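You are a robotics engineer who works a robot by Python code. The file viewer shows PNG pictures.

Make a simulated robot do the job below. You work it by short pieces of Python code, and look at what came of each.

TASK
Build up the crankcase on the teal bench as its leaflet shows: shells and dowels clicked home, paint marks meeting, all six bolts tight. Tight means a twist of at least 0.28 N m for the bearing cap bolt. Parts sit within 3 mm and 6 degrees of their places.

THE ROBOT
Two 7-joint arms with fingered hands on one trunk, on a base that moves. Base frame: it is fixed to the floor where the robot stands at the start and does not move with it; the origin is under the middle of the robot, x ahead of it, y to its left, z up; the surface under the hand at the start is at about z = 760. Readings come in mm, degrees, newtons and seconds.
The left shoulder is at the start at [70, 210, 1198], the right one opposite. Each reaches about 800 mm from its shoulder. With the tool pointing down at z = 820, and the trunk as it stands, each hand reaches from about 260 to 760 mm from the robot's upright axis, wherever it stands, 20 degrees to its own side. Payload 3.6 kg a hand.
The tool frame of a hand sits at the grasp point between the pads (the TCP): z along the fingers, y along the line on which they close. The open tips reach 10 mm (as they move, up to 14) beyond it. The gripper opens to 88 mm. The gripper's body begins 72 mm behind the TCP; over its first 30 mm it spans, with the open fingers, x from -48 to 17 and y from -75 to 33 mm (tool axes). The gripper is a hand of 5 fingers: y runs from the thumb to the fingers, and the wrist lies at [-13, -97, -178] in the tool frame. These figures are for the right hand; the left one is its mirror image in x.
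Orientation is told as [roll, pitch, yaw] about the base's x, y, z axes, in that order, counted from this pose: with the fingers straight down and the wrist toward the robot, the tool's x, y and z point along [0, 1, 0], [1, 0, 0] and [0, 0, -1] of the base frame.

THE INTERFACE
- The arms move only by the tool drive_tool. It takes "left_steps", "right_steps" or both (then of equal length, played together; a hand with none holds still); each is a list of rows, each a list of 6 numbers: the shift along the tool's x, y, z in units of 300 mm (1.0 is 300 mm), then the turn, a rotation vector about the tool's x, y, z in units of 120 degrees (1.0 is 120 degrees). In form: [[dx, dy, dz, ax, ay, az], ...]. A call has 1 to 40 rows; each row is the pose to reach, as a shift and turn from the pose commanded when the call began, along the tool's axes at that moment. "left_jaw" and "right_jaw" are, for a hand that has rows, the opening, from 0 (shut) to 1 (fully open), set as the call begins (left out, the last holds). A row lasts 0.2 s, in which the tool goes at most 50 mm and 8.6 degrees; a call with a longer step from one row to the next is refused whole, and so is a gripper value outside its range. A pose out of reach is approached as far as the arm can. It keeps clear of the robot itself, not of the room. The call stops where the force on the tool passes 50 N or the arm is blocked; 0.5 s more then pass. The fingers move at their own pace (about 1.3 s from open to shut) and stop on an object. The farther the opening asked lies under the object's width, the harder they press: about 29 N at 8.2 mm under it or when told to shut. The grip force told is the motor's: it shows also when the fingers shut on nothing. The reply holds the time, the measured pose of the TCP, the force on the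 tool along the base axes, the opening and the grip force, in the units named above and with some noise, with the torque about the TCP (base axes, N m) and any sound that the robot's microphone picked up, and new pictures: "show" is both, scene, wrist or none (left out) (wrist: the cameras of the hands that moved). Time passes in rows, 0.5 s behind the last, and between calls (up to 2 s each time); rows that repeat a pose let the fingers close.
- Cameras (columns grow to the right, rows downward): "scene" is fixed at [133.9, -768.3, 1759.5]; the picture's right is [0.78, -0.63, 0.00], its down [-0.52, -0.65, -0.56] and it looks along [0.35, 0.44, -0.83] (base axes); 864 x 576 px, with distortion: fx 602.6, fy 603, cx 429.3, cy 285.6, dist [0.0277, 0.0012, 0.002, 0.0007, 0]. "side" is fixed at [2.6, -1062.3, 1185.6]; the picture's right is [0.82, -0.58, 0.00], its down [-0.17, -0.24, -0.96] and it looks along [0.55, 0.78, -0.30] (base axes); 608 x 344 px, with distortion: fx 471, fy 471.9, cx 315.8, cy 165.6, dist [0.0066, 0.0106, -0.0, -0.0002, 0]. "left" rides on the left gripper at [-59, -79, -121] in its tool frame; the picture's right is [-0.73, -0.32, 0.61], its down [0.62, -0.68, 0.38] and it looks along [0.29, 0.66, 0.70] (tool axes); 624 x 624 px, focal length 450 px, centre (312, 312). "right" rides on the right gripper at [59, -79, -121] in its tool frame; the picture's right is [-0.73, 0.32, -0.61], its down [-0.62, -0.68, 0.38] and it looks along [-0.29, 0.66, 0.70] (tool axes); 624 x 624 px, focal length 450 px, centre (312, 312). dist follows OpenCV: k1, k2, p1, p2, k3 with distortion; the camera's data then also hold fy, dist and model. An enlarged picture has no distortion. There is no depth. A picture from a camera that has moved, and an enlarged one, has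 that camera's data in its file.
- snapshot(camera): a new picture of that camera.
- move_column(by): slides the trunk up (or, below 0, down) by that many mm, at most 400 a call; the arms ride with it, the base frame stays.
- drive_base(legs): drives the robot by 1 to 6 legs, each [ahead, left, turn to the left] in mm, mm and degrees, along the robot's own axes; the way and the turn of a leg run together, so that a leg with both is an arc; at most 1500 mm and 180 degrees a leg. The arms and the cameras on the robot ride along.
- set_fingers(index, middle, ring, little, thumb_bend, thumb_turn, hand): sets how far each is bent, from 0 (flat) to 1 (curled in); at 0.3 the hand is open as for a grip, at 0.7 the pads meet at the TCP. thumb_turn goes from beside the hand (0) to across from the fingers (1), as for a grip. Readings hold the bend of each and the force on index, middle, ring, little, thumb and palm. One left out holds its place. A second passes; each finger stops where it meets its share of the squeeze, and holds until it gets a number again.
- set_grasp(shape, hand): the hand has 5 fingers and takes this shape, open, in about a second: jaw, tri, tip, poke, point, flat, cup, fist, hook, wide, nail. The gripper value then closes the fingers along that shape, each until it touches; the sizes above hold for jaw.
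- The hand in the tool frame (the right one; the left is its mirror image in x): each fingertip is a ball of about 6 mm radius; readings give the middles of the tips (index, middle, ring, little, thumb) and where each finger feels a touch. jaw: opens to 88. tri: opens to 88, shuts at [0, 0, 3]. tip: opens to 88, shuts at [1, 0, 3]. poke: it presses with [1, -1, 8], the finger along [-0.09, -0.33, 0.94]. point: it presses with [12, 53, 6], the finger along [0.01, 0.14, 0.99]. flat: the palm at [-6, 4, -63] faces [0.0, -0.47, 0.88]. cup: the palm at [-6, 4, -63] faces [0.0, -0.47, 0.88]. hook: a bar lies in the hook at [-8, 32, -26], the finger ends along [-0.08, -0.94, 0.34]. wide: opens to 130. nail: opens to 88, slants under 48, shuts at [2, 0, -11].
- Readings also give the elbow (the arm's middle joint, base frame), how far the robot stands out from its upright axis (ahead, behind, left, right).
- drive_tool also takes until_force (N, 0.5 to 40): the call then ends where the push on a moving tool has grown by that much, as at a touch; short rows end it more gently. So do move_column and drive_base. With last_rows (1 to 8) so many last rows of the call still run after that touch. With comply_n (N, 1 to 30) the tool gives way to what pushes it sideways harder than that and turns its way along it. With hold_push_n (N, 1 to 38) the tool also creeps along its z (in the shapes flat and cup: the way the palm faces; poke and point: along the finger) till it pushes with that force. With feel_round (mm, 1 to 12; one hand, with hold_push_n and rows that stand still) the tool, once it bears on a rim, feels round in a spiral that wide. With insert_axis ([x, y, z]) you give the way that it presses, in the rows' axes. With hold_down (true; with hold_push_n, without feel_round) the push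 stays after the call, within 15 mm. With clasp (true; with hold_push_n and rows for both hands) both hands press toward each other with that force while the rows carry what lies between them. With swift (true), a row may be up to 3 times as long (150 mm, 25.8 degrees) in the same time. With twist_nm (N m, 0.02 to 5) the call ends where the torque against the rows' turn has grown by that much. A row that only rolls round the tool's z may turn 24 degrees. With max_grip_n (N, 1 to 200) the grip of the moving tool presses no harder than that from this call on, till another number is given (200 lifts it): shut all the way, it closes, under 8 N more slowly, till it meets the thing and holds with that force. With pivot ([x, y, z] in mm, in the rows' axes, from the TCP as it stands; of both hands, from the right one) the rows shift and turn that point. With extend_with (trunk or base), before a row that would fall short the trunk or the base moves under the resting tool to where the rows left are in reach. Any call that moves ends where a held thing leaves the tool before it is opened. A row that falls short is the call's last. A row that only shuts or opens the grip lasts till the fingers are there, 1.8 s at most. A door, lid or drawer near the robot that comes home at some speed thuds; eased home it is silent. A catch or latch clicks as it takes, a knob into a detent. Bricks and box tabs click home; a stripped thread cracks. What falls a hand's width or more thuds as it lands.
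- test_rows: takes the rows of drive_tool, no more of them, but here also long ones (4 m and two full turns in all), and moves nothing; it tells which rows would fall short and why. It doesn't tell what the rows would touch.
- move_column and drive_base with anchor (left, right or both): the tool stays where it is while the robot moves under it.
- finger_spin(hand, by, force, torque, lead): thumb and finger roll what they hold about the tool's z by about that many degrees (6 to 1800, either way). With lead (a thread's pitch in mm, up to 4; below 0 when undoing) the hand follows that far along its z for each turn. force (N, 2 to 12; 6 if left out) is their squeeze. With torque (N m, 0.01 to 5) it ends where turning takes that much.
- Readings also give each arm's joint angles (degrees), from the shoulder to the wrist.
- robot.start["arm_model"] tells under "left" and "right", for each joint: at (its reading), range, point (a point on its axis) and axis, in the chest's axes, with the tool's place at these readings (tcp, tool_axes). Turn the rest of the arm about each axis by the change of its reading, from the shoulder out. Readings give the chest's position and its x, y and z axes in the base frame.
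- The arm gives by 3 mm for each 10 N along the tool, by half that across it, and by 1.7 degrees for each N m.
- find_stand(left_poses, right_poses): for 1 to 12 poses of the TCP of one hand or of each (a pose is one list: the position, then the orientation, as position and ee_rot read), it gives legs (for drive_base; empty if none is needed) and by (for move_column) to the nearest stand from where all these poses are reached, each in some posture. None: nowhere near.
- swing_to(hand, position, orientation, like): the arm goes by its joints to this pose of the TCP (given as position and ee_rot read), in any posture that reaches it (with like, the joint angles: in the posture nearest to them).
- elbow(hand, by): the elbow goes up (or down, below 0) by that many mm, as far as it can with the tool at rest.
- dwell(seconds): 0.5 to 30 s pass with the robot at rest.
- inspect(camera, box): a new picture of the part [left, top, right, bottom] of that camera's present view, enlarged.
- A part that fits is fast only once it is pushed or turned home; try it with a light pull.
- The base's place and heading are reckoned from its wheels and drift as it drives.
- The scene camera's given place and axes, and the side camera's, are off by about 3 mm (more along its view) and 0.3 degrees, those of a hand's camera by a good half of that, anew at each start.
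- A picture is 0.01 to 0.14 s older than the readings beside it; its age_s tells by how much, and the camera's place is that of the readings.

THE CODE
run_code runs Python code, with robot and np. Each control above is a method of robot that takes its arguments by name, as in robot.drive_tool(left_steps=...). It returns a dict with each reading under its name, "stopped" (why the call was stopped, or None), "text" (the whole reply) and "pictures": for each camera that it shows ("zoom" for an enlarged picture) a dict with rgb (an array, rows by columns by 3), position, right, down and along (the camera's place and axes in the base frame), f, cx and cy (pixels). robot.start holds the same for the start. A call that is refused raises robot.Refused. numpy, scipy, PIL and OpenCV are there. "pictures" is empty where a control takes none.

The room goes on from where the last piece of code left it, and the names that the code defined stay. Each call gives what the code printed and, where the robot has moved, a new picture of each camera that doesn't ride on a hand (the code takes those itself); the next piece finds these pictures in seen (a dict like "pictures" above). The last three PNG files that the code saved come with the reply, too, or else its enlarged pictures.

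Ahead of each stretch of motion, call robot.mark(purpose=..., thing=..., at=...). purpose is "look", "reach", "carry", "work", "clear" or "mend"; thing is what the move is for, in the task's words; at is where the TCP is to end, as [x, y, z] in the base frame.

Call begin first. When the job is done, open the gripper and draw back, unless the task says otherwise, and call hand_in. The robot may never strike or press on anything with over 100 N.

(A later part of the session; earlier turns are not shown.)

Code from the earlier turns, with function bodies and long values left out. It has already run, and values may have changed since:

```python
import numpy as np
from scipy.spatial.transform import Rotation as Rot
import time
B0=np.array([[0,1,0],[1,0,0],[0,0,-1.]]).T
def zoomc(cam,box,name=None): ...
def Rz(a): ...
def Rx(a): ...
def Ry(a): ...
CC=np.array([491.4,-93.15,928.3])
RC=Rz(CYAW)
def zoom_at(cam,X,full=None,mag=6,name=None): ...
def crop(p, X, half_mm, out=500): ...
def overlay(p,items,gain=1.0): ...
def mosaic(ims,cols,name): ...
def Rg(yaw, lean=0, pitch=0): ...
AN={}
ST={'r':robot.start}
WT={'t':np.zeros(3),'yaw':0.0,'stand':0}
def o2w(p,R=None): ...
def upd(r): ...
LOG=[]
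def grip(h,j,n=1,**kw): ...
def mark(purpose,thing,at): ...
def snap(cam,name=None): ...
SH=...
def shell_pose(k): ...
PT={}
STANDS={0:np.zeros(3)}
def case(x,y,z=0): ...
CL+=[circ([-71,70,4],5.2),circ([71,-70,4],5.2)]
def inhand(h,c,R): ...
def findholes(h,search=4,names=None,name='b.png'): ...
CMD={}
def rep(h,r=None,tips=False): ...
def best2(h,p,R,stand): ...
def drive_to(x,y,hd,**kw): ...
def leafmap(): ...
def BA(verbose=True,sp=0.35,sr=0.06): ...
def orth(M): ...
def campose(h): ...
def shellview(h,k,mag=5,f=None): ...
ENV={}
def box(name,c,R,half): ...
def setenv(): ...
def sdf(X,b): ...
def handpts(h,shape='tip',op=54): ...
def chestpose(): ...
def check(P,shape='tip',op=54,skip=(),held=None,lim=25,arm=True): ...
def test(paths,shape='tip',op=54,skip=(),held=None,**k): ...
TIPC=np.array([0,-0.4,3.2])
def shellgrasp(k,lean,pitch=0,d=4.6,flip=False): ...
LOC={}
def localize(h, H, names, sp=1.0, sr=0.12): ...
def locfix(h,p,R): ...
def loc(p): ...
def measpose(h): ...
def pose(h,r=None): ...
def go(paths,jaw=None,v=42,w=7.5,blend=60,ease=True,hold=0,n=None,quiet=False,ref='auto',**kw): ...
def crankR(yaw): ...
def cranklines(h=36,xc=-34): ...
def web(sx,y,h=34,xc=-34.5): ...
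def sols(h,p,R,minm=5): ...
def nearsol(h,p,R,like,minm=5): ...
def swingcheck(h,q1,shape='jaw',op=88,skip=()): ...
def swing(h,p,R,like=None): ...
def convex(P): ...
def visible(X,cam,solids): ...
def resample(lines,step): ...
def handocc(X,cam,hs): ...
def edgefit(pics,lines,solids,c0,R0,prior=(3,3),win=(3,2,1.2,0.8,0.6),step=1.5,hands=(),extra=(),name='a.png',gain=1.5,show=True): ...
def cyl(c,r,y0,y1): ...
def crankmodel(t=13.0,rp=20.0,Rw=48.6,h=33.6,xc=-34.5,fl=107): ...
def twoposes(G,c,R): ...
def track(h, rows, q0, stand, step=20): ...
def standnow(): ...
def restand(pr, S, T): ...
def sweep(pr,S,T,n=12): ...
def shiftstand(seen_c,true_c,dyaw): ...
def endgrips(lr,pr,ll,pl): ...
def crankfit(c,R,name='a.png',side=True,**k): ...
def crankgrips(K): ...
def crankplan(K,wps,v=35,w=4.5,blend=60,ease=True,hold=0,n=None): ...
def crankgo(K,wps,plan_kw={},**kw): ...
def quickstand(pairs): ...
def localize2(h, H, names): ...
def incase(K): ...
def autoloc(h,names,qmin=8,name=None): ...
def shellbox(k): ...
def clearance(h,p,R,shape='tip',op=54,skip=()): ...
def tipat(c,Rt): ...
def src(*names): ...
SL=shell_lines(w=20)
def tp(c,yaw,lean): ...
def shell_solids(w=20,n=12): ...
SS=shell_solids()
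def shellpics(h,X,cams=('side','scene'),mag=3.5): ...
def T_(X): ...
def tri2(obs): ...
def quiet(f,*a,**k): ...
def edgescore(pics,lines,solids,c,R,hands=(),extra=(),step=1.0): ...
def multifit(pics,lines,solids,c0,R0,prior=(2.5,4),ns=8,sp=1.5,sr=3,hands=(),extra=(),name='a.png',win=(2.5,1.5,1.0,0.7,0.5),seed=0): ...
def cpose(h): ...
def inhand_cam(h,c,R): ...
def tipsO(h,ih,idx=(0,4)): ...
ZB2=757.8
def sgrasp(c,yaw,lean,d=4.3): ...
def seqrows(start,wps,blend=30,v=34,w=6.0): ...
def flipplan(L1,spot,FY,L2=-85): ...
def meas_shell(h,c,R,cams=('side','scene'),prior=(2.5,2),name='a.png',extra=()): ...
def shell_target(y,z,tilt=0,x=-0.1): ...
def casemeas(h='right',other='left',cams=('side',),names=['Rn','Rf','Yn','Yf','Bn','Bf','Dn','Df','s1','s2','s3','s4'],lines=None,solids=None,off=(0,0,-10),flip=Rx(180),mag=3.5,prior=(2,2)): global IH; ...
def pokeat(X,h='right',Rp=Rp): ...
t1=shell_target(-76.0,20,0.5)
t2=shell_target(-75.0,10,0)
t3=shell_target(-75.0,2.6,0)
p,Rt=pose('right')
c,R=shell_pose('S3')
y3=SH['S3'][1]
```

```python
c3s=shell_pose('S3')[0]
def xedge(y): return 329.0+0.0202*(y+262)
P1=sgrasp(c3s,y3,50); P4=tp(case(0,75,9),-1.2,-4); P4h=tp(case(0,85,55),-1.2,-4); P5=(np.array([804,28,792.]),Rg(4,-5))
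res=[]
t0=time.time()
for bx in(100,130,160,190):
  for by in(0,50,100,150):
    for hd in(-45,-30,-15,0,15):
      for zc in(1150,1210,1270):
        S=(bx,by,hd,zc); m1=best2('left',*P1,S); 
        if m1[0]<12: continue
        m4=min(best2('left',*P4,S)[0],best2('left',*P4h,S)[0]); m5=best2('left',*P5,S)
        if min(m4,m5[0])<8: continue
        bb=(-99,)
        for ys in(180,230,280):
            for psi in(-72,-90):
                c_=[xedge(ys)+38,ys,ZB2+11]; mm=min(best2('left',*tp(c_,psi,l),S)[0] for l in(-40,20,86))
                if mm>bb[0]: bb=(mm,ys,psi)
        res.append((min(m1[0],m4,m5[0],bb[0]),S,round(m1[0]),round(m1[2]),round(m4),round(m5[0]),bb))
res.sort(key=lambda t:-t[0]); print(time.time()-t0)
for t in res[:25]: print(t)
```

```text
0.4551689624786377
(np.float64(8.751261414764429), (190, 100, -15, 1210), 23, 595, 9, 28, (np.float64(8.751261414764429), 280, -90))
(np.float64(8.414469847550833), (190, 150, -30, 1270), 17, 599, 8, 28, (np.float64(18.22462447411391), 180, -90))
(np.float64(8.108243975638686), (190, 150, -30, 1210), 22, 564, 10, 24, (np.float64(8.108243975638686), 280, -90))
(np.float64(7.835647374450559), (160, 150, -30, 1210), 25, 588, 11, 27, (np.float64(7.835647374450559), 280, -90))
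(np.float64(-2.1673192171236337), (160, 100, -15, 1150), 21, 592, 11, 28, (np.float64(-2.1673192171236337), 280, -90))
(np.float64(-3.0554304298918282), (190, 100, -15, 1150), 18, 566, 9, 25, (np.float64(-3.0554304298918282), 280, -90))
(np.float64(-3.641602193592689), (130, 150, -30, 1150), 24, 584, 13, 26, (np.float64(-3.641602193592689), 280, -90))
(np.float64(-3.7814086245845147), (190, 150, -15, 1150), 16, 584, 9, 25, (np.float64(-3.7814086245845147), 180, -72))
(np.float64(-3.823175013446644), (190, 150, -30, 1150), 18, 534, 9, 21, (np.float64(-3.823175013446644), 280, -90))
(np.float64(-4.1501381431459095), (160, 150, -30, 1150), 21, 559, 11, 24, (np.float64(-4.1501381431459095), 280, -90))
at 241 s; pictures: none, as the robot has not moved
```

```python
def capgrips(role,thumb_marked,lean=0,zc=None):
    # tool pose in the cap frame (x along, mark at -x, z from legs to top)
    if role=='recv': R=Rz(0 if thumb_marked else 180)@B0@Ry(lean); z=31 if zc is None else zc
    else: R=Rx(180)@Rz(0 if thumb_marked else 180)@B0@Ry(lean); z=9 if zc is None else zc
    return np.array([0,0,z])-R@np.array([0,0,3.]),R
def armsegs(h,p,R,El,S):
    W=p+R@AN[h]['wt']; sh=np.array([S[0],S[1],S[3]])+Rz(S[2])@np.array([68,208*AN[h]['sg'],0])
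    return np.vstack([sh+(El-sh)*t for t in np.linspace(0.3,1,4)]+[El+(W-El)*t for t in np.linspace(0,1,6)])
def hsearch(giver,g_thumb,S,N=20000,seed=0,glean=(0,),rlean=(0,)):
    recv='left' if giver=='right' else 'right'; rg=np.random.default_rng(seed); out=[]; Rs=Rot.random(N,random_state=seed).as_matrix()
    for i in range(N):
        c=np.array([S[0],S[1],0])+Rz(S[2])@np.array([rg.uniform(300,560),rg.uniform(-200,200),rg.uniform(1000,1300)]); R=Rs[i]
        gl=rg.choice(glean); rl=rg.choice(rlean)
        pg,Rg_=capgrips('give',g_thumb,gl); pr,Rr_=capgrips('recv',True,rl)
        a=best2(giver,c+R@pg,R@Rg_,S)
        if a[0]<5: continue
        b=best2(recv,c+R@pr,R@Rr_,S)
        if b[0]<5: continue
        A=armsegs(giver,c+R@pg,R@Rg_,a[3],S); B=armsegs(recv,c+R@pr,R@Rr_,b[3],S); dd=np.linalg.norm(A[:,None]-B[None],axis=2).min()
        if dd<150: continue
        out.append((min(a[0],b[0]),c,R,gl,rl,a[1],b[1]))
    out.sort(key=lambda t:-t[0]); return out
S=(15,-90,0,1210)
t0=time.time()
for giver,gt in(('left',False),('right',True)):
    o=hsearch(giver,gt,S,15000); print(giver,gt,len(o),time.time()-t0)
    for m,c,R,gl,rl,qa,qb in o[:8]: print(round(m),np.round(c),'x',np.round(R[:,0],2),'z',np.round(R[:,2],2),np.round(qa).astype(int),np.round(qb).astype(int))
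```

```text
left False 1862 24.34492540359497
40 [ 497. -136. 1236.] x [0.28 0.37 0.89] z [ 0.04 -0.93  0.37] [ 107   39 -103  100   -4   40  -64] [ 55  50 -39 104 -27  41 130]
38 [ 508.  -77. 1246.] x [-0.65  0.71  0.27] z [-0.49 -0.66  0.57] [  54   35  -46   97  -26   43 -131] [ 119   47 -103  103  -12   41   64]
38 [ 457.  -15. 1019.] x [0.4  0.79 0.46] z [ 0.49 -0.61  0.62] [ 26  53 -55 106  -7  43 -81] [  87   32 -106   89   -2   41  118]
38 [ 487.   38. 1168.] x [-0.49  0.54 -0.69] z [-0.17 -0.83 -0.53] [ 90  66 -94 104   2  43 115] [ 61  32 -68 101 -35  37 -44]
38 [ 480.  -52. 1040.] x [ 0.16  0.69 -0.7 ] z [ 0.1  -0.72 -0.69] [  81   51 -100  101   -2   39   65] [  49   40  -78   90   -3   43 -131]
38 [ 478.  -84. 1279.] x [ 0.    0.68 -0.73] z [ 0.11 -0.73 -0.68] [ 89  47 -67 106 -39  37 134] [ 68  49 -62 106 -18  42 -80]
37 [ 501. -123. 1049.] x [-0.78  0.56 -0.28] z [-0.56 -0.82 -0.11] [ 70  35 -93  85  11  42 132] [ 59  59 -77 107 -17  43 -25]
37 [ 488.    3. 1130.] x [ 0.54  0.62 -0.57] z [ 0.44 -0.79 -0.43] [ 75  63 -81 107  -6  44  43] [  59   32  -69   91  -30   39 -129]
right True 1696 45.644731283187866
48 [ 560.  -22. 1110.] x [0.75 0.3  0.59] z [-0.14  0.94 -0.3 ] [ 67  33 -78  91   8  16 112] [ 18  27 -24  95  -2  33 111]
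47 [ 574. -238. 1144.] x [ 0.82 -0.18  0.54] z [0.05 0.97 0.26] [ 30  42 -33  93  10  34 120] [ 80  28 -90  93  94  11  41]
47 [ 574. -105. 1281.] x [ 0.78 -0.34  0.53] z [-0.    0.84  0.54] [  51   27  -51   97 -115  -30 -111] [ 88  42 -64  96 106 -32  27]
44 [ 561.  -32. 1016.] x [ 0.94  0.33 -0.03] z [-0.28  0.71 -0.64] [ 79  31 -91  92  90 -26  53] [ 12  23 -38  87  37  37 106]
44 [ 537.  -42. 1014.] x [ 0.25 -0.12 -0.96] z [-0.07  0.99 -0.14] [  87   33 -100   95  111  -36  126] [ 63  55 -79 100 -53  36 -80]
44 [ 560. -216. 1070.] x [ 0.93  0.06 -0.36] z [-0.22  0.88 -0.43] [ 84  59 -90 100 118 -36  53] [  55   26  -86  100  -54  -35 -126]
43 [ 570.  -39. 1060.] x [0.85 0.51 0.15] z [-0.39  0.78 -0.49] [ 65  29 -68  82 120 -38   9] [  15   28  -40   99 -118  -31 -115]
40 [ 490.   96. 1004.] x [0.92 0.2  0.34] z [-0.15  0.97 -0.17] [ 58  18 -91  91 101  18  27] [ -4  47 -15  97   1  41 126]
at 241 s; pictures: none, as the robot has not moved
```

```python
def bz(h,P,S3,zs=(1060,1110,1160,1210,1260,1310)):
    r=[(best2(h,*P,tuple(S3)+(z,)),z) for z in zs]; b=max(r,key=lambda t:t[0][0]-0.02*abs(t[1]-1210)); return int(b[0][0]),b[1]
tasks={'LredJ':('left',P4),'Lblue':('left',P5),'Rblue':('right',(case(0,-75,34),Rg(-1,0))),'Ryel':('right',(case(0,0,34),Rg(-1,0))),'Lyel':('left',(case(0,0,34),Rg(-1,0))),'Lred':('left',(case(0,75,34),Rg(-1,0))),
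 'LyelP':('left',(np.array([649,-140,792.]),Rg(-88,10))),'RyelP':('right',(np.array([649,-140,792.]),Rg(92,-10))),'RredP':('right',(np.array([380,-396,792.]),Rg(102,0)))}
for S3 in[(15,-90,0),(40,-90,0),(70,-90,0),(40,-40,0),(70,-40,0),(40,0,-10),(70,0,-10),(70,-40,-10),(100,-40,0),(70,-90,10),(100,-90,10)]:
    bb=(-99,)
    for ys in(60,100,140,180,230):
        for psi in(-72,-85):
            for z in(1210,1260):
                c_=[xedge(ys)+38,ys,ZB2+11]; mm=min(best2('left',*tp(c_,psi,l),S3+(z,))[0] for l in(-40,20,86))-0.05*(z-1210)
                if mm>bb[0]: bb=(int(mm),ys,psi,z)
    print(S3,'flip',bb,{k:bz(h,P,S3) for k,(h,P) in tasks.items()})
for S3 in[(145,100,-20),(145,50,-10),(145,0,0),(160,-30,10),(160,-60,15),(130,50,0),(120,100,0),(145,100,0),(130,0,10)]: print(S3,bz('left',P1,S3),best2('left',*P1,S3+(1210,))[0],best2('left',*P1,S3+(1210,))[2])
```

```text
(15, -90, 0) flip (26, 60, -72, 1260) {'LredJ': (20, 1160), 'Lblue': (-30, 1210), 'Rblue': (20, 1110), 'Ryel': (20, 1160), 'Lyel': (21, 1160), 'Lred': (21, 1110), 'LyelP': (27, 1060), 'RyelP': (32, 1160), 'RredP': (35, 1310)}
(40, -90, 0) flip (26, 100, -72, 1260) {'LredJ': (18, 1210), 'Lblue': (-30, 1210), 'Rblue': (15, 1210), 'Ryel': (22, 1060), 'Lyel': (22, 1060), 'Lred': (16, 1210), 'LyelP': (33, 1060), 'RyelP': (37, 1160), 'RredP': (37, 1310)}
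(70, -90, 0) flip (24, 140, -72, 1260) {'LredJ': (14, 1260), 'Lblue': (35, 1060), 'Rblue': (10, 1210), 'Ryel': (19, 1060), 'Lyel': (21, 1060), 'Lred': (12, 1210), 'LyelP': (37, 1060), 'RyelP': (41, 1210), 'RredP': (40, 1310)}
(40, -40, 0) flip (26, 140, -72, 1260) {'LredJ': (18, 1210), 'Lblue': (-30, 1210), 'Rblue': (16, 1260), 'Ryel': (19, 1060), 'Lyel': (24, 1060), 'Lred': (21, 1060), 'LyelP': (24, 1060), 'RyelP': (35, 1210), 'RredP': (32, 1310)}
(70, -40, 0) flip (25, 180, -72, 1260) {'LredJ': (15, 1210), 'Lblue': (28, 1060), 'Rblue': (12, 1310), 'Ryel': (13, 1210), 'Lyel': (25, 1060), 'Lred': (16, 1210), 'LyelP': (29, 1060), 'RyelP': (40, 1210), 'RredP': (35, 1310)}
(40, 0, -10) flip (25, 230, -72, 1260) {'LredJ': (16, 1160), 'Lblue': (32, 1060), 'Rblue': (22, 1310), 'Ryel': (24, 1060), 'Lyel': (20, 1110), 'Lred': (16, 1160), 'LyelP': (35, 1060), 'RyelP': (26, 1110), 'RredP': (23, 1260)}
(70, 0, -10) flip (23, 230, -72, 1260) {'LredJ': (13, 1210), 'Lblue': (35, 1160), 'Rblue': (18, 1310), 'Ryel': (17, 1210), 'Lyel': (21, 1110), 'Lred': (13, 1210), 'LyelP': (39, 1060), 'RyelP': (32, 1160), 'RredP': (26, 1260)}
(70, -40, -10) flip (23, 180, -85, 1260) {'LredJ': (9, 1210), 'Lblue': (42, 1160), 'Rblue': (17, 1260), 'Ryel': (19, 1210), 'Lyel': (20, 1060), 'Lred': (9, 1210), 'LyelP': (43, 1110), 'RyelP': (34, 1160), 'RredP': (31, 1310)}
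(100, -40, 0) flip (23, 230, -72, 1260) {'LredJ': (12, 1210), 'Lblue': (33, 1110), 'Rblue': (8, 1310), 'Ryel': (10, 1260), 'Lyel': (23, 1060), 'Lred': (12, 1210), 'LyelP': (33, 1060), 'RyelP': (43, 1210), 'RredP': (37, 1310)}
(70, -90, 10) flip (27, 60, -72, 1260) {'LredJ': (19, 1210), 'Lblue': (-30, 1210), 'Rblue': (6, 1260), 'Ryel': (11, 1210), 'Lyel': (26, 1060), 'Lred': (19, 1210), 'LyelP': (20, 1060), 'RyelP': (46, 1260), 'RredP': (44, 1310)}
(100, -90, 10) flip (24, 100, -72, 1260) {'LredJ': (15, 1260), 'Lblue': (22, 1060), 'Rblue': (3, 1310), 'Ryel': (8, 1260), 'Lyel': (23, 1060), 'Lred': (15, 1260), 'LyelP': (26, 1060), 'RyelP': (50, 1260), 'RredP': (49, 1310)}
(145, 100, -20) (24, 1160) -30 999
(145, 50, -10) (22, 1110) -30 999
(145, 0, 0) (-30, 1210) -30 999
(160, -30, 10) (-30, 1210) -30 999
(160, -60, 15) (-30, 1210) -30 999
(130, 50, 0) (-30, 1210) -30 999
(120, 100, 0) (-30, 1210) -30 999
(145, 100, 0) (-30, 1210) -30 999
(130, 0, 10) (-30, 1210) -30 999
at 241 s; pictures: none, as the robot has not moved
```

```python
for S in[(165,100,-18,1204),(165,100,-18,1150),(175,100,-18,1204),(175,110,-20,1204),(175,110,-20,1150),(160,105,-20,1140)]:
    b=best2('left',*P1,S); print(S,np.round(b[0]),np.round(b[2]),b[1] if b[1] is None else np.round(b[1]))
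SA=(165,102,-19); S0=standnow()
parkR=restand((np.array([390,-270,1040.]),Rg(45,0)),(0,0,0),S0); print(parkR[0],best2('right',*parkR,S0+(1204,)))
p,Rt=pose('right')
P=test({'right':[(p+[-10,-50,35],Rg(10,8)),parkR]},op=50,blend=30)
sw=sweep(parkR,S0,SA); check({'right':sw},'tip',50,arm=False); print(sw[-1][0])
sw=sweep(pose('left'),S0,SA); check({'left':sw},'jaw',75,arm=False); print(sw[-1][0])
print([ (i,[l for l in t.split('\n') if l.startswith('robot x') or l.startswith('chest pos')]) for i,t in enumerate(LOG) if i in(20,26,28,29,31,36)])
```

```text
(165, 100, -18, 1204) -30 999 None
(165, 100, -18, 1150) 20.0 577.0 [ 43.  -3.   3.  43. -60. -59.  11.]
(175, 100, -18, 1204) 24.0 594.0 [ 46.   1. -12.  28. -53. -57.  27.]
(175, 110, -20, 1204) 24.0 591.0 [ 44.   1.  -4.  32. -59. -57.  25.]
(175, 110, -20, 1150) 19.0 565.0 [ 39.  -4.   7.  51. -62. -61.   8.]
(160, 105, -20, 1140) 20.0 572.0 [ 43.  -3.   8.  47. -61. -60.   8.]
[ 393.39 -371.22 1040.  ] (np.float64(12.167904861581064), array([ -0.08,  78.78,   8.74, 131.83,  90.18, -67.1 ,  -4.64]), np.float64(297.43323892022136), array([  91.32, -599.93, 1149.31]))
9 rows: ['every row is in reach']
right hand clearance {} 
   arm (min,max over elbow, row) {} 
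   margins [19, 17, 16, 14, 12, 11, 11, 12, 12]
right hand clearance {} 
   arm (min,max over elbow, row) {} 
   margins []
[ 445.85 -280.26 1040.  ]
left hand clearance {} 
   arm (min,max over elbow, row) {} 
   margins []
[638.97 163.58 989.57]
[(20, ['robot x, y, heading: [141.2, 99.3, -20.3]', 'chest position: [144.6, 92.1, 1197.1]']), (26, ['robot x, y, heading: [141.2, 99.3, -20.3]', 'chest position: [144.4, 93.6, 1203.2]']), (28, ['robot x, y, heading: [141.2, 99.3, -20.3]', 'chest position: [145.5, 94.7, 1202.3]']), (29, ['robot x, y, heading: [141.2, 99.2, -20.3]', 'chest position: [144.6, 93.6, 1201.7]']), (31, ['robot x, y, heading: [141.2, 99.2, -20.3]', 'chest position: [144.5, 93.6, 1201.9]']), (36, ['robot x, y, heading: [141.1, 99.3, -20.3]', 'chest position: [144.1, 94.5, 1207.6]'])]
at 241 s; pictures: scene, side
```

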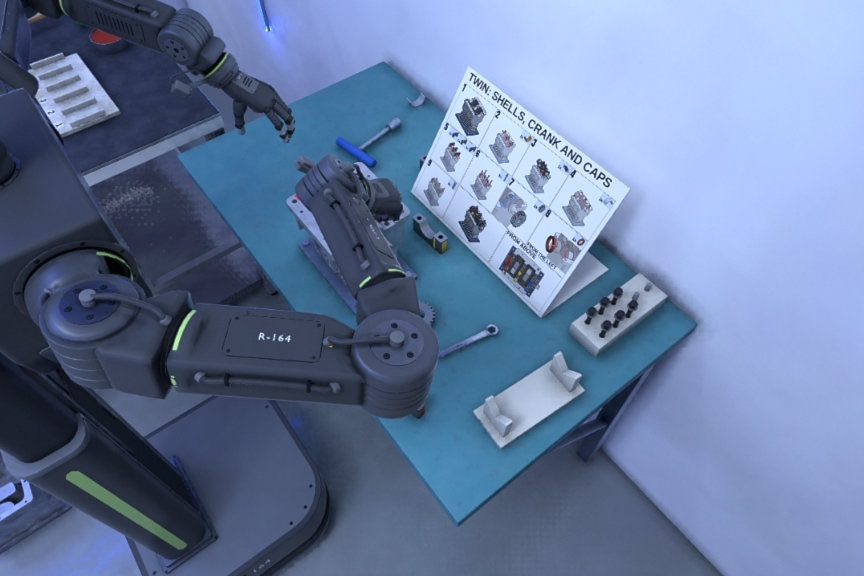

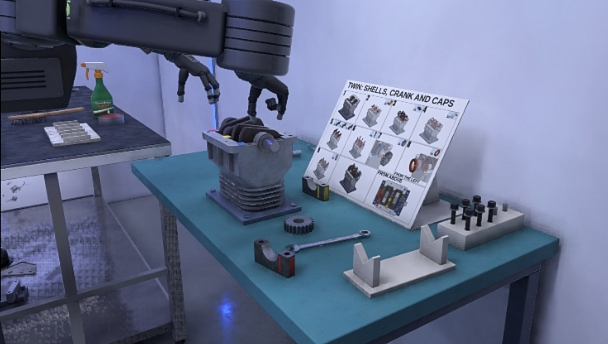

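```python
parkR=restand((np.array([420,-235,1035.]),Rg(45,0)),(0,0,0),S0)
p,Rt=pose('right')
mark('clear','second upper (silver) shell',parkR[0])
go({'right':[parkR]},v=36,w=7)
mark('reach','third upper (silver) shell',P1[0])
drive_to(*SA)
r=upd(robot.move_column(by=-55)); CMD.clear(); LOG.append(r['text']); rep('left'); rep('right'); print(standnow())
fr=snap('right'); fl=snap('left')
ims=[]
for f in(fl,fr):
    im=overlay(f,[(CL,CC,RC),(SL,*shell_pose('S3'))]); ims.append(im)
mosaic(ims,2,'a.png')
```

```text
t=242.9 right p=[ 424.33 -338.41 1035.54] rpy=[-0.03  0.06 42.85] F=[-0.3  0.8 -0.2] T=[-0.03  0.    0.02] w=51.2 g=0.0 ff=[0.0, 0.0, 0.1, 0.1, 0.0, 0.0] q=[91.8, 81.1, -89.3, 129.0, 89.7, -54.8, 3.4] cz=1201.0
   err [-0.39 -0.99  0.54] 0.09 meas-cmd [-0.52 -1.35  0.73] 0.13 rows 9
leg [114.02 213.65] -16.78163752265364
base [158.5, 107.0, -18.3] [161.1, 104.0, 1201.9] None
t=245.4 left p=[638.45 162.4  989.5 ] rpy=[ -0.23  -0.19 -66.66] F=[-0.3  0.3 -0.3] T=[-0.02 -0.02 -0.01] w=75.0 g=0.1 ff=[0.0, 0.0, 0.0, 0.0, 0.1, 0.0] q=[114.6, 74.0, -124.4, 127.4, 85.6, -40.3, 5.5] cz=1201.9
t=245.4 right p=[ 485.52 -258.55 1034.73] rpy=[-0.02  0.16 26.2 ] F=[-0.5 -0.5 -0.2] T=[ 0.01 -0.02 -0.02] w=51.2 g=0.1 ff=[0.0, 0.0, 0.0, 0.1, 0.0, 0.0] q=[91.9, 81.0, -89.3, 129.0, 89.6, -54.9, 3.6] cz=1201.9
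t=246.7 left p=[638.49 163.95 935.25] rpy=[ -0.25  -0.21 -66.67] F=[-0.5  0.4  0.4] T=[0.03 0.   0.  ] w=75.0 g=0.0 ff=[0.1, 0.0, 0.2, 0.0, 0.0, 0.1] q=[114.3, 74.0, -124.1, 127.4, 85.7, -40.3, 5.3] cz=1146.1
t=246.7 right p=[ 485.98 -257.78  980.52] rpy=[-0.02  0.08 26.14] F=[-0.7 -0.8  0.6] T=[-0.01  0.01  0.02] w=51.2 g=0.2 ff=[0.0, 0.0, 0.0, 0.0, 0.0, 0.0] q=[91.2, 81.0, -88.7, 129.0, 89.4, -54.9, 3.6] cz=1146.1
(np.float64(160.548549531013), np.float64(102.95224428782149), np.float64(-18.818362477346362))
at 247 s; pictures: scene, side, a.png
```

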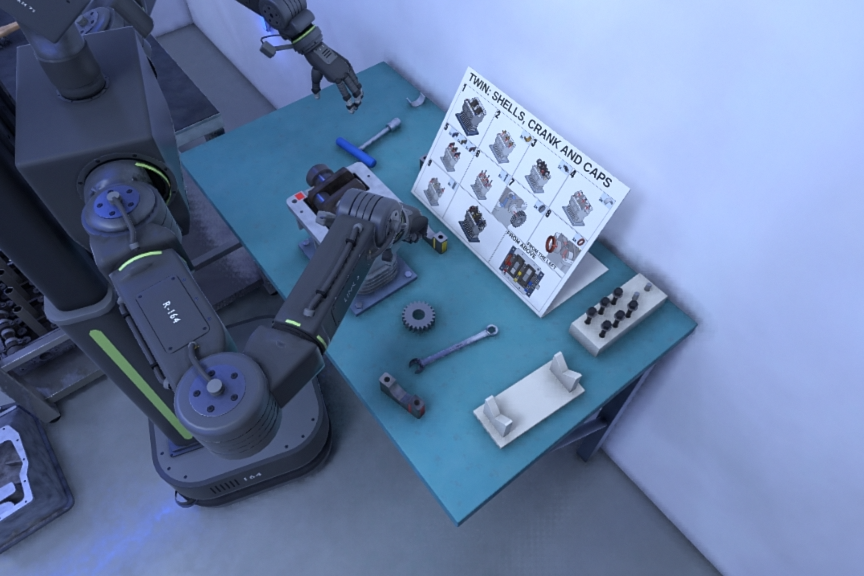

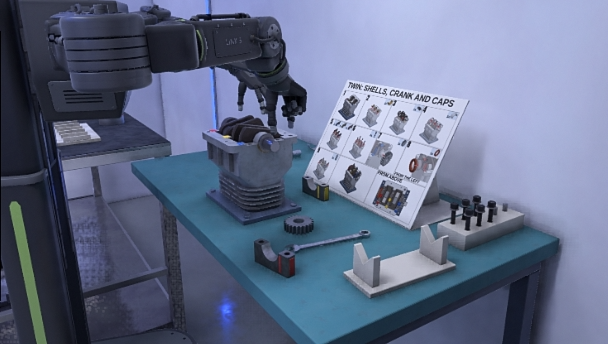

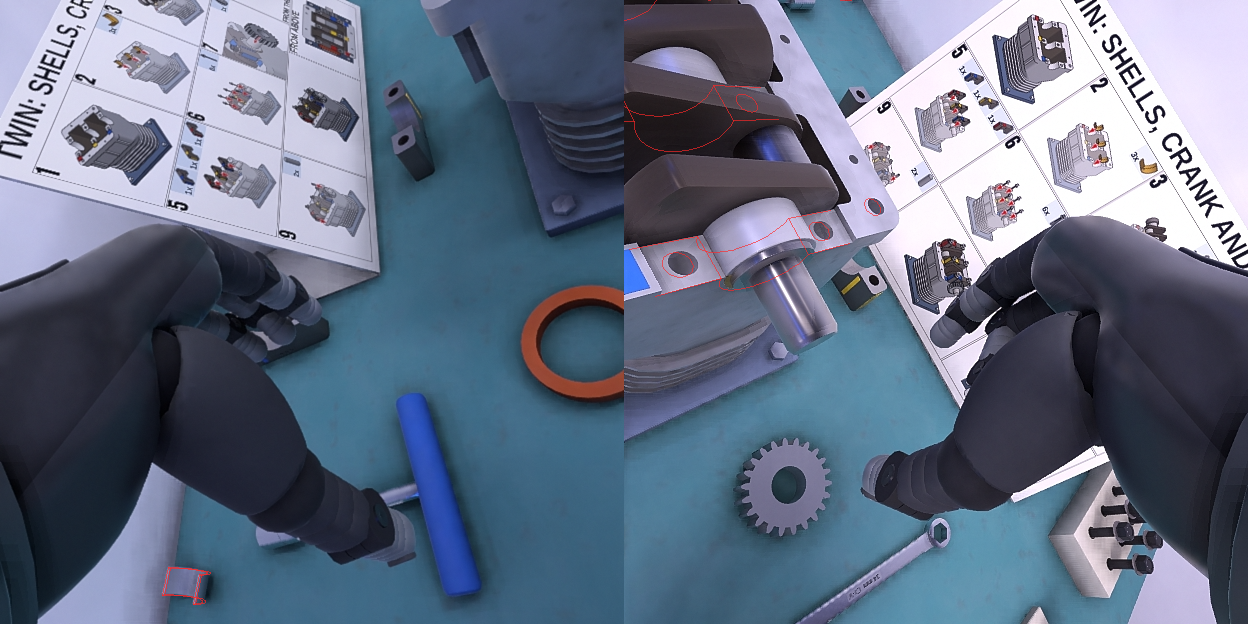

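```python
def calstand(h,names=['Rn','Rf','Yn','Yf','Bn','Bf','Dn','Df','s1','s2','s3','s4'],search=5,usefree=True):
    H=findholes(h,search=search,names=names,name='_t.png'); ok=[k for k in H if H[k][2]>9.5]
    m=np.median([H[k][1]-PT[k] for k in ok],0); ok=[k for k in ok if np.linalg.norm(H[k][1]-PT[k]-m)<2.0]
    print(ok,np.round([H[k][1]-PT[k] for k in ok],1)[:,:2].tolist()); localize(h,H,ok,sp=5,sr=0.5)
    _,p0,t,Q=LOC[h]; dy=np.degrees(np.arctan2(Q[1,0],Q[0,0])); LOC.pop(h)
    pm=o2w(measpose(h)[0]); shiftstand(pm,p0+t,dy); return H,ok
H,ok=calstand('right')
fr=snap('right'); fl=snap('left')
zS3=zoom_at('left',c3s+[0,0,-10],fl,5)
cS3,RS3=multifit([zS3,crop(zoom_at('scene',c3s+[0,0,-10]),c3s+[0,0,-10],45,624)],SL,SS,c3s-[0,0,0.5],Rz(y3),name='a.png',ns=5,prior=(3,1.5),sr=1)
zYel=zoom_at('left',np.array([649,-140,790.]),fl,4); zGear=zoom_at('right',np.array([506,-282,770.]),fr,4); zBolt=zoom_at('right',np.array([790,-530,820.]),fr,4); zBlu=zoom_at('right',np.array([775,28,790.]),fr,6)
mosaic([zYel['rgb'],zGear['rgb'],zBolt['rgb']],3,'b.png')
```

```text
['Bn', 'Bf', 'Df', 's3', 's4'] [[2.2, 0.4], [2.1, 0.3], [2.2, 0.1], [2.8, 0.3], [2.4, 0.2]]
localize right [-1.85 -0.35  0.29 -0.08  0.09  0.19] res [0.02 0.06 0.03 0.01 0.01]
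stand 4 [-0.85 -5.18 -0.32]
scores [np.float64(0.74), np.float64(0.74), np.float64(0.74), np.float64(0.74), np.float64(0.6)]
   0.736 [899.05 224.87 779.78] [ 0.54 -0.73 -8.51]
   0.736 [899.05 224.88 779.77] [ 0.49 -0.73 -8.52]
   0.736 [899.05 224.88 779.77] [ 0.5  -0.73 -8.51]
edgefit [899.04 224.86 779.78] [ 0.54 -0.74 -8.51] d [-0.01 -0.01  0.   -0.   -0.01 -0.  ] n [138, 176] med 0.1
at 247 s; pictures: _t.png, a.png, b.png
```

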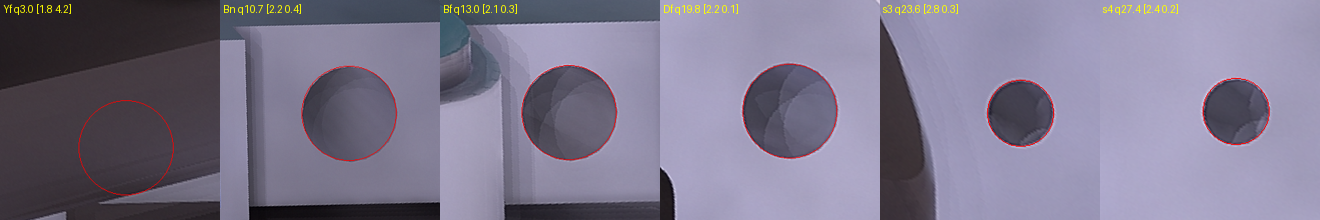

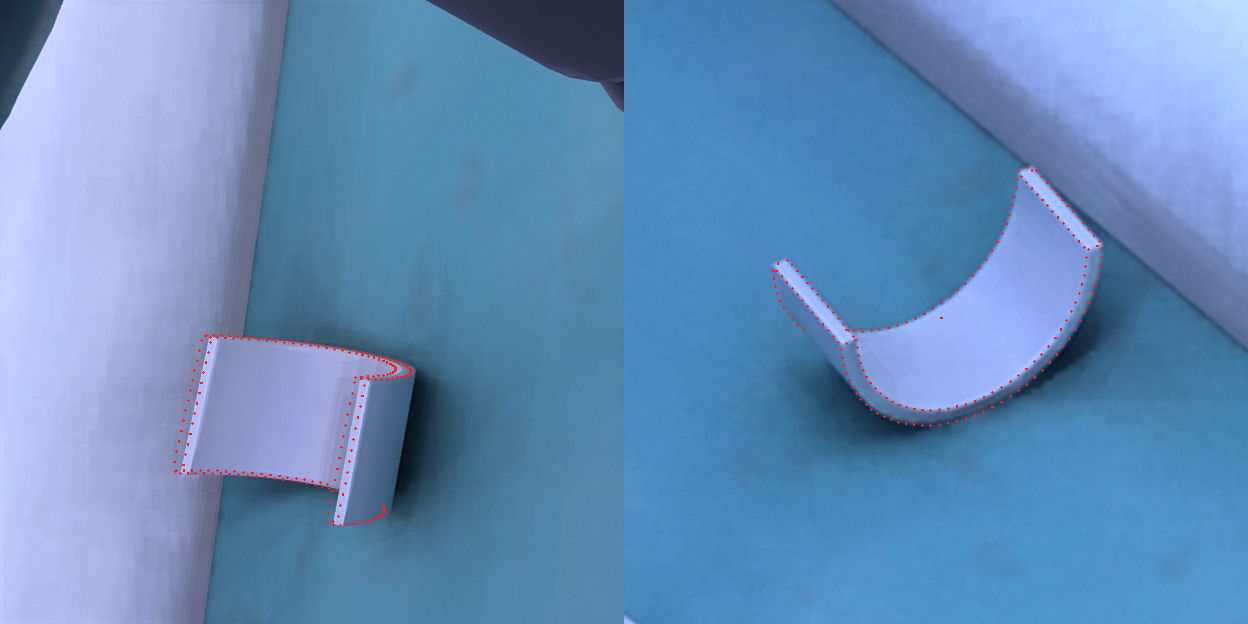

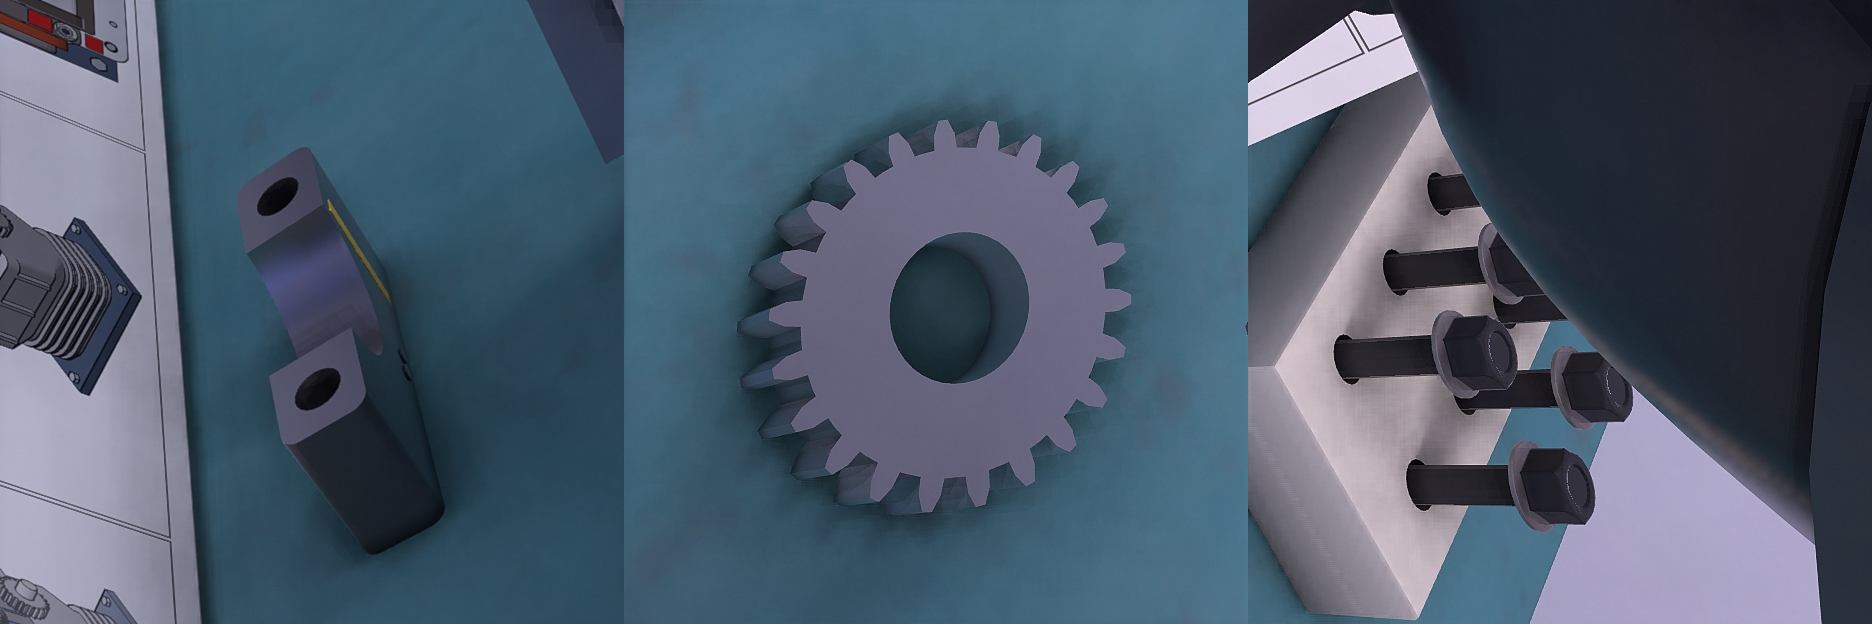

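```python
y3=-8.4; ENV.pop('S3',None)
st=standnow()+(1146,)
L1=50
g1=sgrasp(cS3[:2]-[1,0],y3,L1,d=3.8)
p,Rt=pose('left')
A=[(np.array([800,215,865.]),Rg(-28,30)),(g1[0]+[-4,0,26],g1[1])]
P=test({'left':A},op=58,blend=70,v=36,w=6.5)
v,Q=track('left',P['left'],ST['r']['left_joint angles'],st,step=25); print(v,np.round(Q[::2]).astype(int) if Q is not None else None)
print([(np.round(q).astype(int).tolist(),int(m),np.round(e).astype(int).tolist()) for q,m,e in sols('left',*g1,minm=3)][::3])
```

```text
14 rows: ['every row is in reach']
left hand clearance {'wall': (12.1, 13, (-2, 40, -30))} 
   arm (min,max over elbow, row) {} 
   margins [17, 18, 20, 22, 25, 25, 22, 20, 18, 16, 15, 17, 18, 19]
13.68525054334711 [[ 110   73 -119  126   82  -42    9]
 [ 110   69 -123  123   66  -44   25]
 [ 107   63 -124  118   51  -49   40]
 [  97   58 -117  111   41  -58   48]
 [  96   47 -123   99   37  -64   58]
 [  94   33 -132   80   41  -65   63]
 [  86   22 -132   58   46  -67   59]]
[([43, 0, 0, 46, -55, -60, 10], 20, [509, 204, 940]), ([43, 4, -11, 46, -46, -64, 13], 17, [516, 221, 942]), ([44, 9, -23, 46, -36, -67, 17], 13, [524, 237, 947]), ([47, 13, -34, 46, -27, -70, 21], 11, [533, 251, 955]), ([50, 16, -46, 46, -17, -71, 26], 9, [542, 262, 966]), ([53, 19, -58, 46, -8, -72, 31], 8, [552, 271, 980]), ([58, 21, -71, 46, 2, -73, 36], 8, [561, 275, 995]), ([62, 22, -84, 46, 11, -72, 41], 8, [570, 277, 1012]), ([67, 22, -97, 46, 21, -71, 45], 10, [577, 274, 1029]), ([72, 21, -109, 46, 30, -69, 50], 12, [583, 268, 1045]), ([76, 19, -122, 46, 39, -66, 54], 14, [588, 258, 1060]), ([80, 16, -134, 46, 49, -63, 58], 12, [590, 246, 1074]), ([82, -14, 142, 46, 132, -31, 57], 4, [554, 128, 1082]), ([79, -18, 130, 46, 150, -28, 50], 5, [544, 118, 1070]), ([52, -19, 54, 46, -104, -39, 5], 4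, [501, 129, 976]), ([48, -16, 42, 46, -92, -44, 4], 7, [499, 142, 963]), ([46, -12, 30, 46, -81, -49, 4], 11, [499, 158, 952]), ([44, -8, 18, 46, -71, -53, 5], 15, [501, 174, 945]), ([43, -3, 7, 46, -62, -58, 8], 19, [505, 192, 941]), ([43, 4, -11, 46, 134, 64, -167], 4, [516, 221, 942]), ([44, 9, -23, 46, 144, 67, -163], 8, [524, 237, 947]), ([47, 13, -34, 46, 153, 70, -159], 10, [533, 251, 955]), ([67, 22, -97, 46, -159, 71, -135], 4, [577, 274, 1029]), ([72, 21, -109, 46, -150, 69, -130], 12, [583, 268, 1045]), ([76, 19, -122, 46, -141, 66, -126], 14, [588, 258, 1060]), ([80, 16, -134, 46, -131, 63, -122], 12, [590, 246, 1074]), ([82, -14, 142, 46, -48, 31, -123], 4, [554, 128, 1082]), ([79, -18, 130, 46, -30, 28, -130], 5, [544, 118, 1070])]
at 247 s; pictures: scene, side
```

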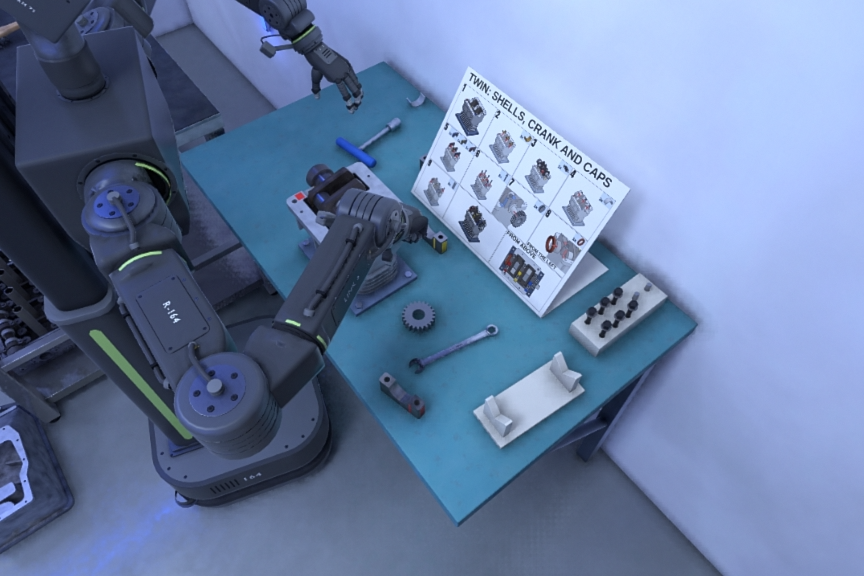

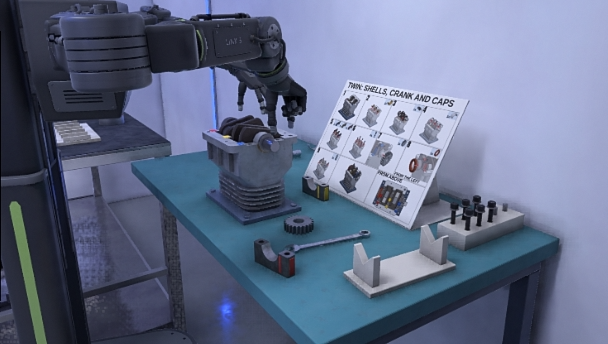

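```python
upd(robot.set_grasp(shape='tip',hand='left'))
A=[(np.array([800,215,865.]),Rg(-28,30)),(g1[0]+[-6,0,24],g1[1])]
go({'left':A},jaw={'left':58/88},blend=70,v=34,w=6.0)
cS1,RS1=np.array([cS3[0],cS3[1],ZB2+21.8]),Rz(y3)
pics,ch,Rh,IH=meas_shell('left',cS1,RS1,cams=('scene',))
```

```text
t=252.1 left p=[892.96 222.51 801.68] rpy=[49.9  -0.09 -8.33] F=[ 0.7 -0.4 -0.6] T=[-0.03 -0.01  0.01] w=56.6 g=0.1 ff=[0.0, 0.0, 0.0, 0.0, 0.1, 0.0] q=[80.5, 22.9, -122.4, 54.8, 39.2, -69.8, 55.7] cz=1147.6
   err [0.88 0.13 0.12] 0.15 meas-cmd [1.2  0.19 0.17] 0.2 rows 15
scores [np.float64(0.87), np.float64(0.87), np.float64(0.87), np.float64(0.87), np.float64(0.87), np.float64(0.35)]
   0.869 [898.89 225.12 781.45] [ 0.28 -0.51 -8.68]
   0.868 [898.84 225.06 781.48] [ 0.28 -0.5  -8.65]
   0.867 [898.83 225.07 781.49] [ 0.25 -0.46 -8.68]
edgefit [898.78 225.02 781.53] [ 0.2  -0.42 -8.69] d [-0.11 -0.1   0.09 -0.07  0.11 -0.01] n [183] med 0.07
tips in shell (hand cam) [[ 30.41   0.08  18.7 ]
 [-39.18  -1.1   18.92]] TIPC [-4.69 -0.36 18.29] 
   (given pose) [-6.07 -0.77 20.02]
at 252 s; pictures: scene, side, _t.png, a.png
```

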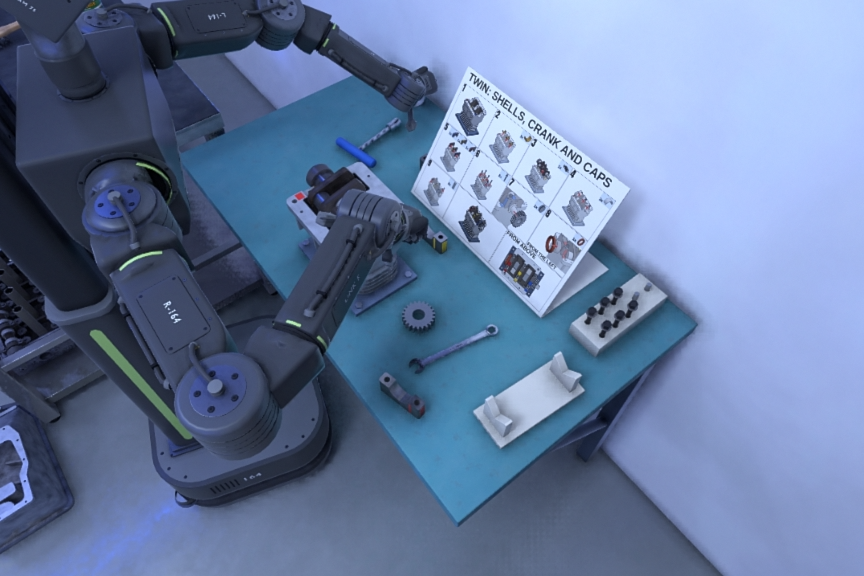

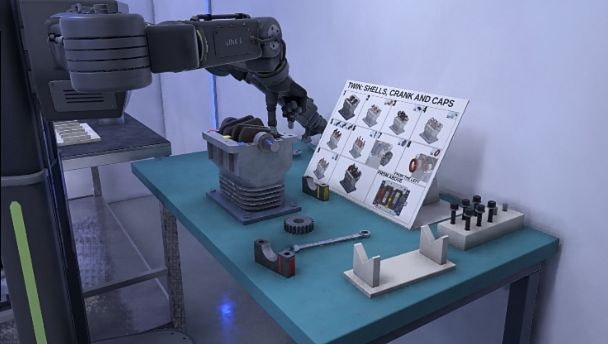

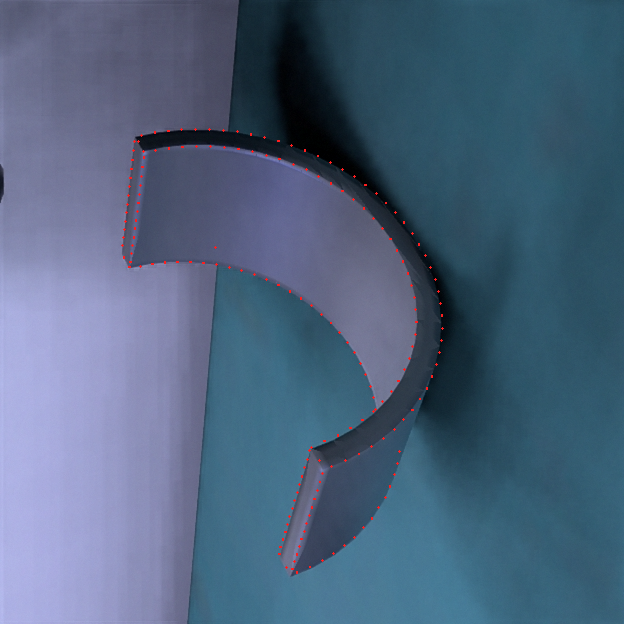

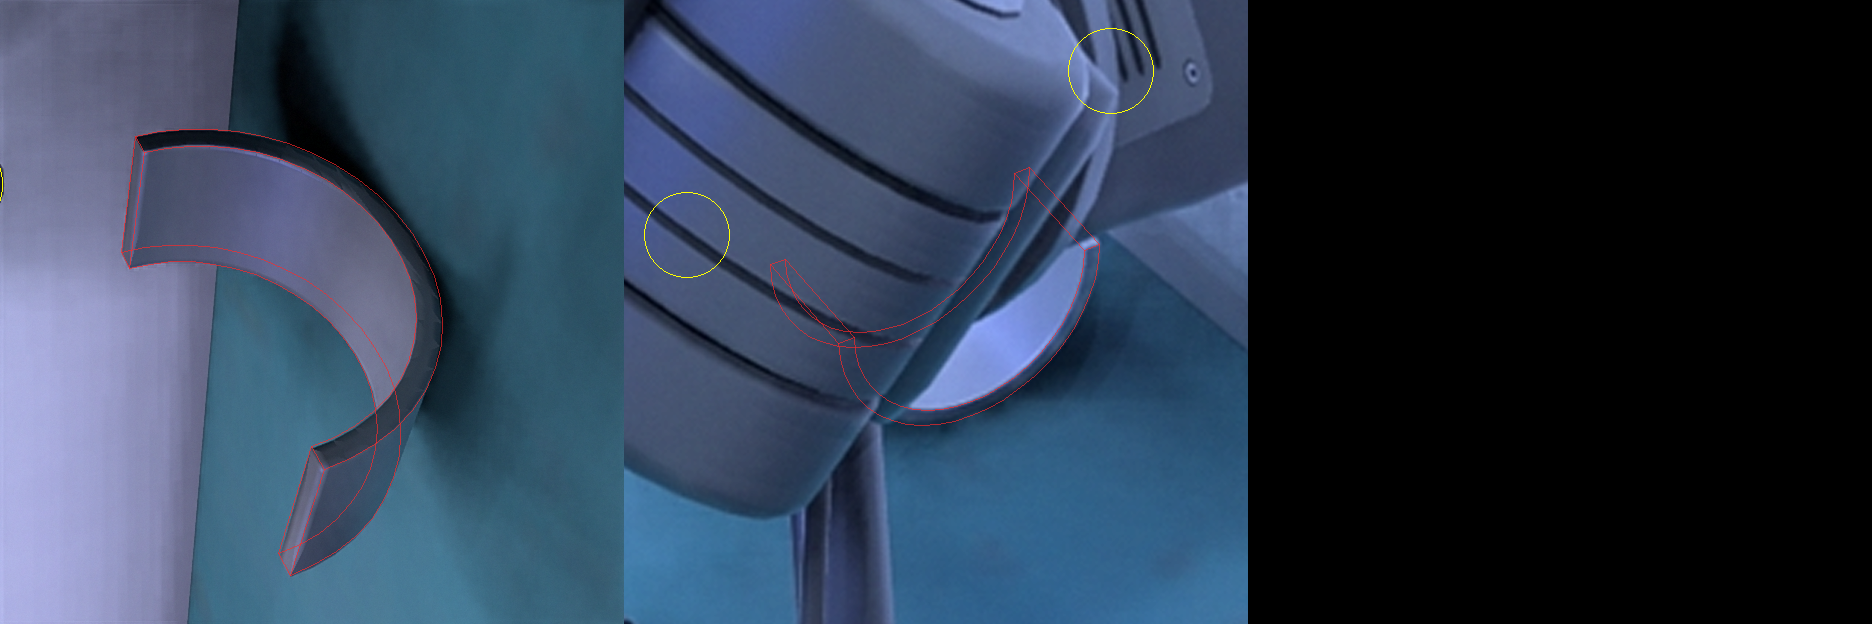

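```python
p,Rt=pose('left')
cur=(TIPC-IH[0])@IH[1]; dlt=Rh@(np.array([-0.4,-1.0,-3.2])-cur); print(dlt)
go({'left':[(p+dlt*[1,1,0.4],Rt),(p+dlt,Rt)]},v=7,blend=4)
pics,ch,Rh,IH=meas_shell('left',ch,Rh,cams=('scene',))
```

```text
[  4.31  -1.23 -21.46]
t=253.5 left p=[896.15 220.42 779.98] rpy=[50.02 -0.01 -8.3 ] F=[-0.3 -0.3 -0.7] T=[0.01 0.02 0.04] w=56.6 g=0.1 ff=[0.0, 0.0, 0.1, 0.0, 0.0, 0.0] q=[76.9, 19.9, -121.9, 47.7, 38.8, -66.9, 55.0] cz=1147.6
   err [-1.12 -0.86 -0.24] 0.14 meas-cmd [-0.7  -1.08 -0.21] 0.13 rows 6
scores [np.float64(0.85), np.float64(0.85), np.float64(0.85), np.float64(0.85), np.float64(0.85), np.float64(0.57)]
   0.853 [897.05 224.28 780.8 ] [-0.01 -0.34 -8.78]
   0.852 [897.04 224.26 780.81] [-0.01 -0.33 -8.76]
   0.851 [897.05 224.28 780.8 ] [-0.06 -0.34 -8.76]
edgefit [897.07 224.3  780.79] [ 0.03 -0.3  -8.79] d [ 0.02  0.02 -0.02  0.04  0.03 -0.  ] n [167] med 0.08
tips in shell (hand cam) [[ 34.37  -0.95  -2.18]
 [-35.22  -2.38  -1.97]] TIPC [-0.73 -1.51 -2.59] 
   (given pose) [-2.35 -2.51 -3.58]
at 253 s; pictures: scene, side, _t.png, a.png
```

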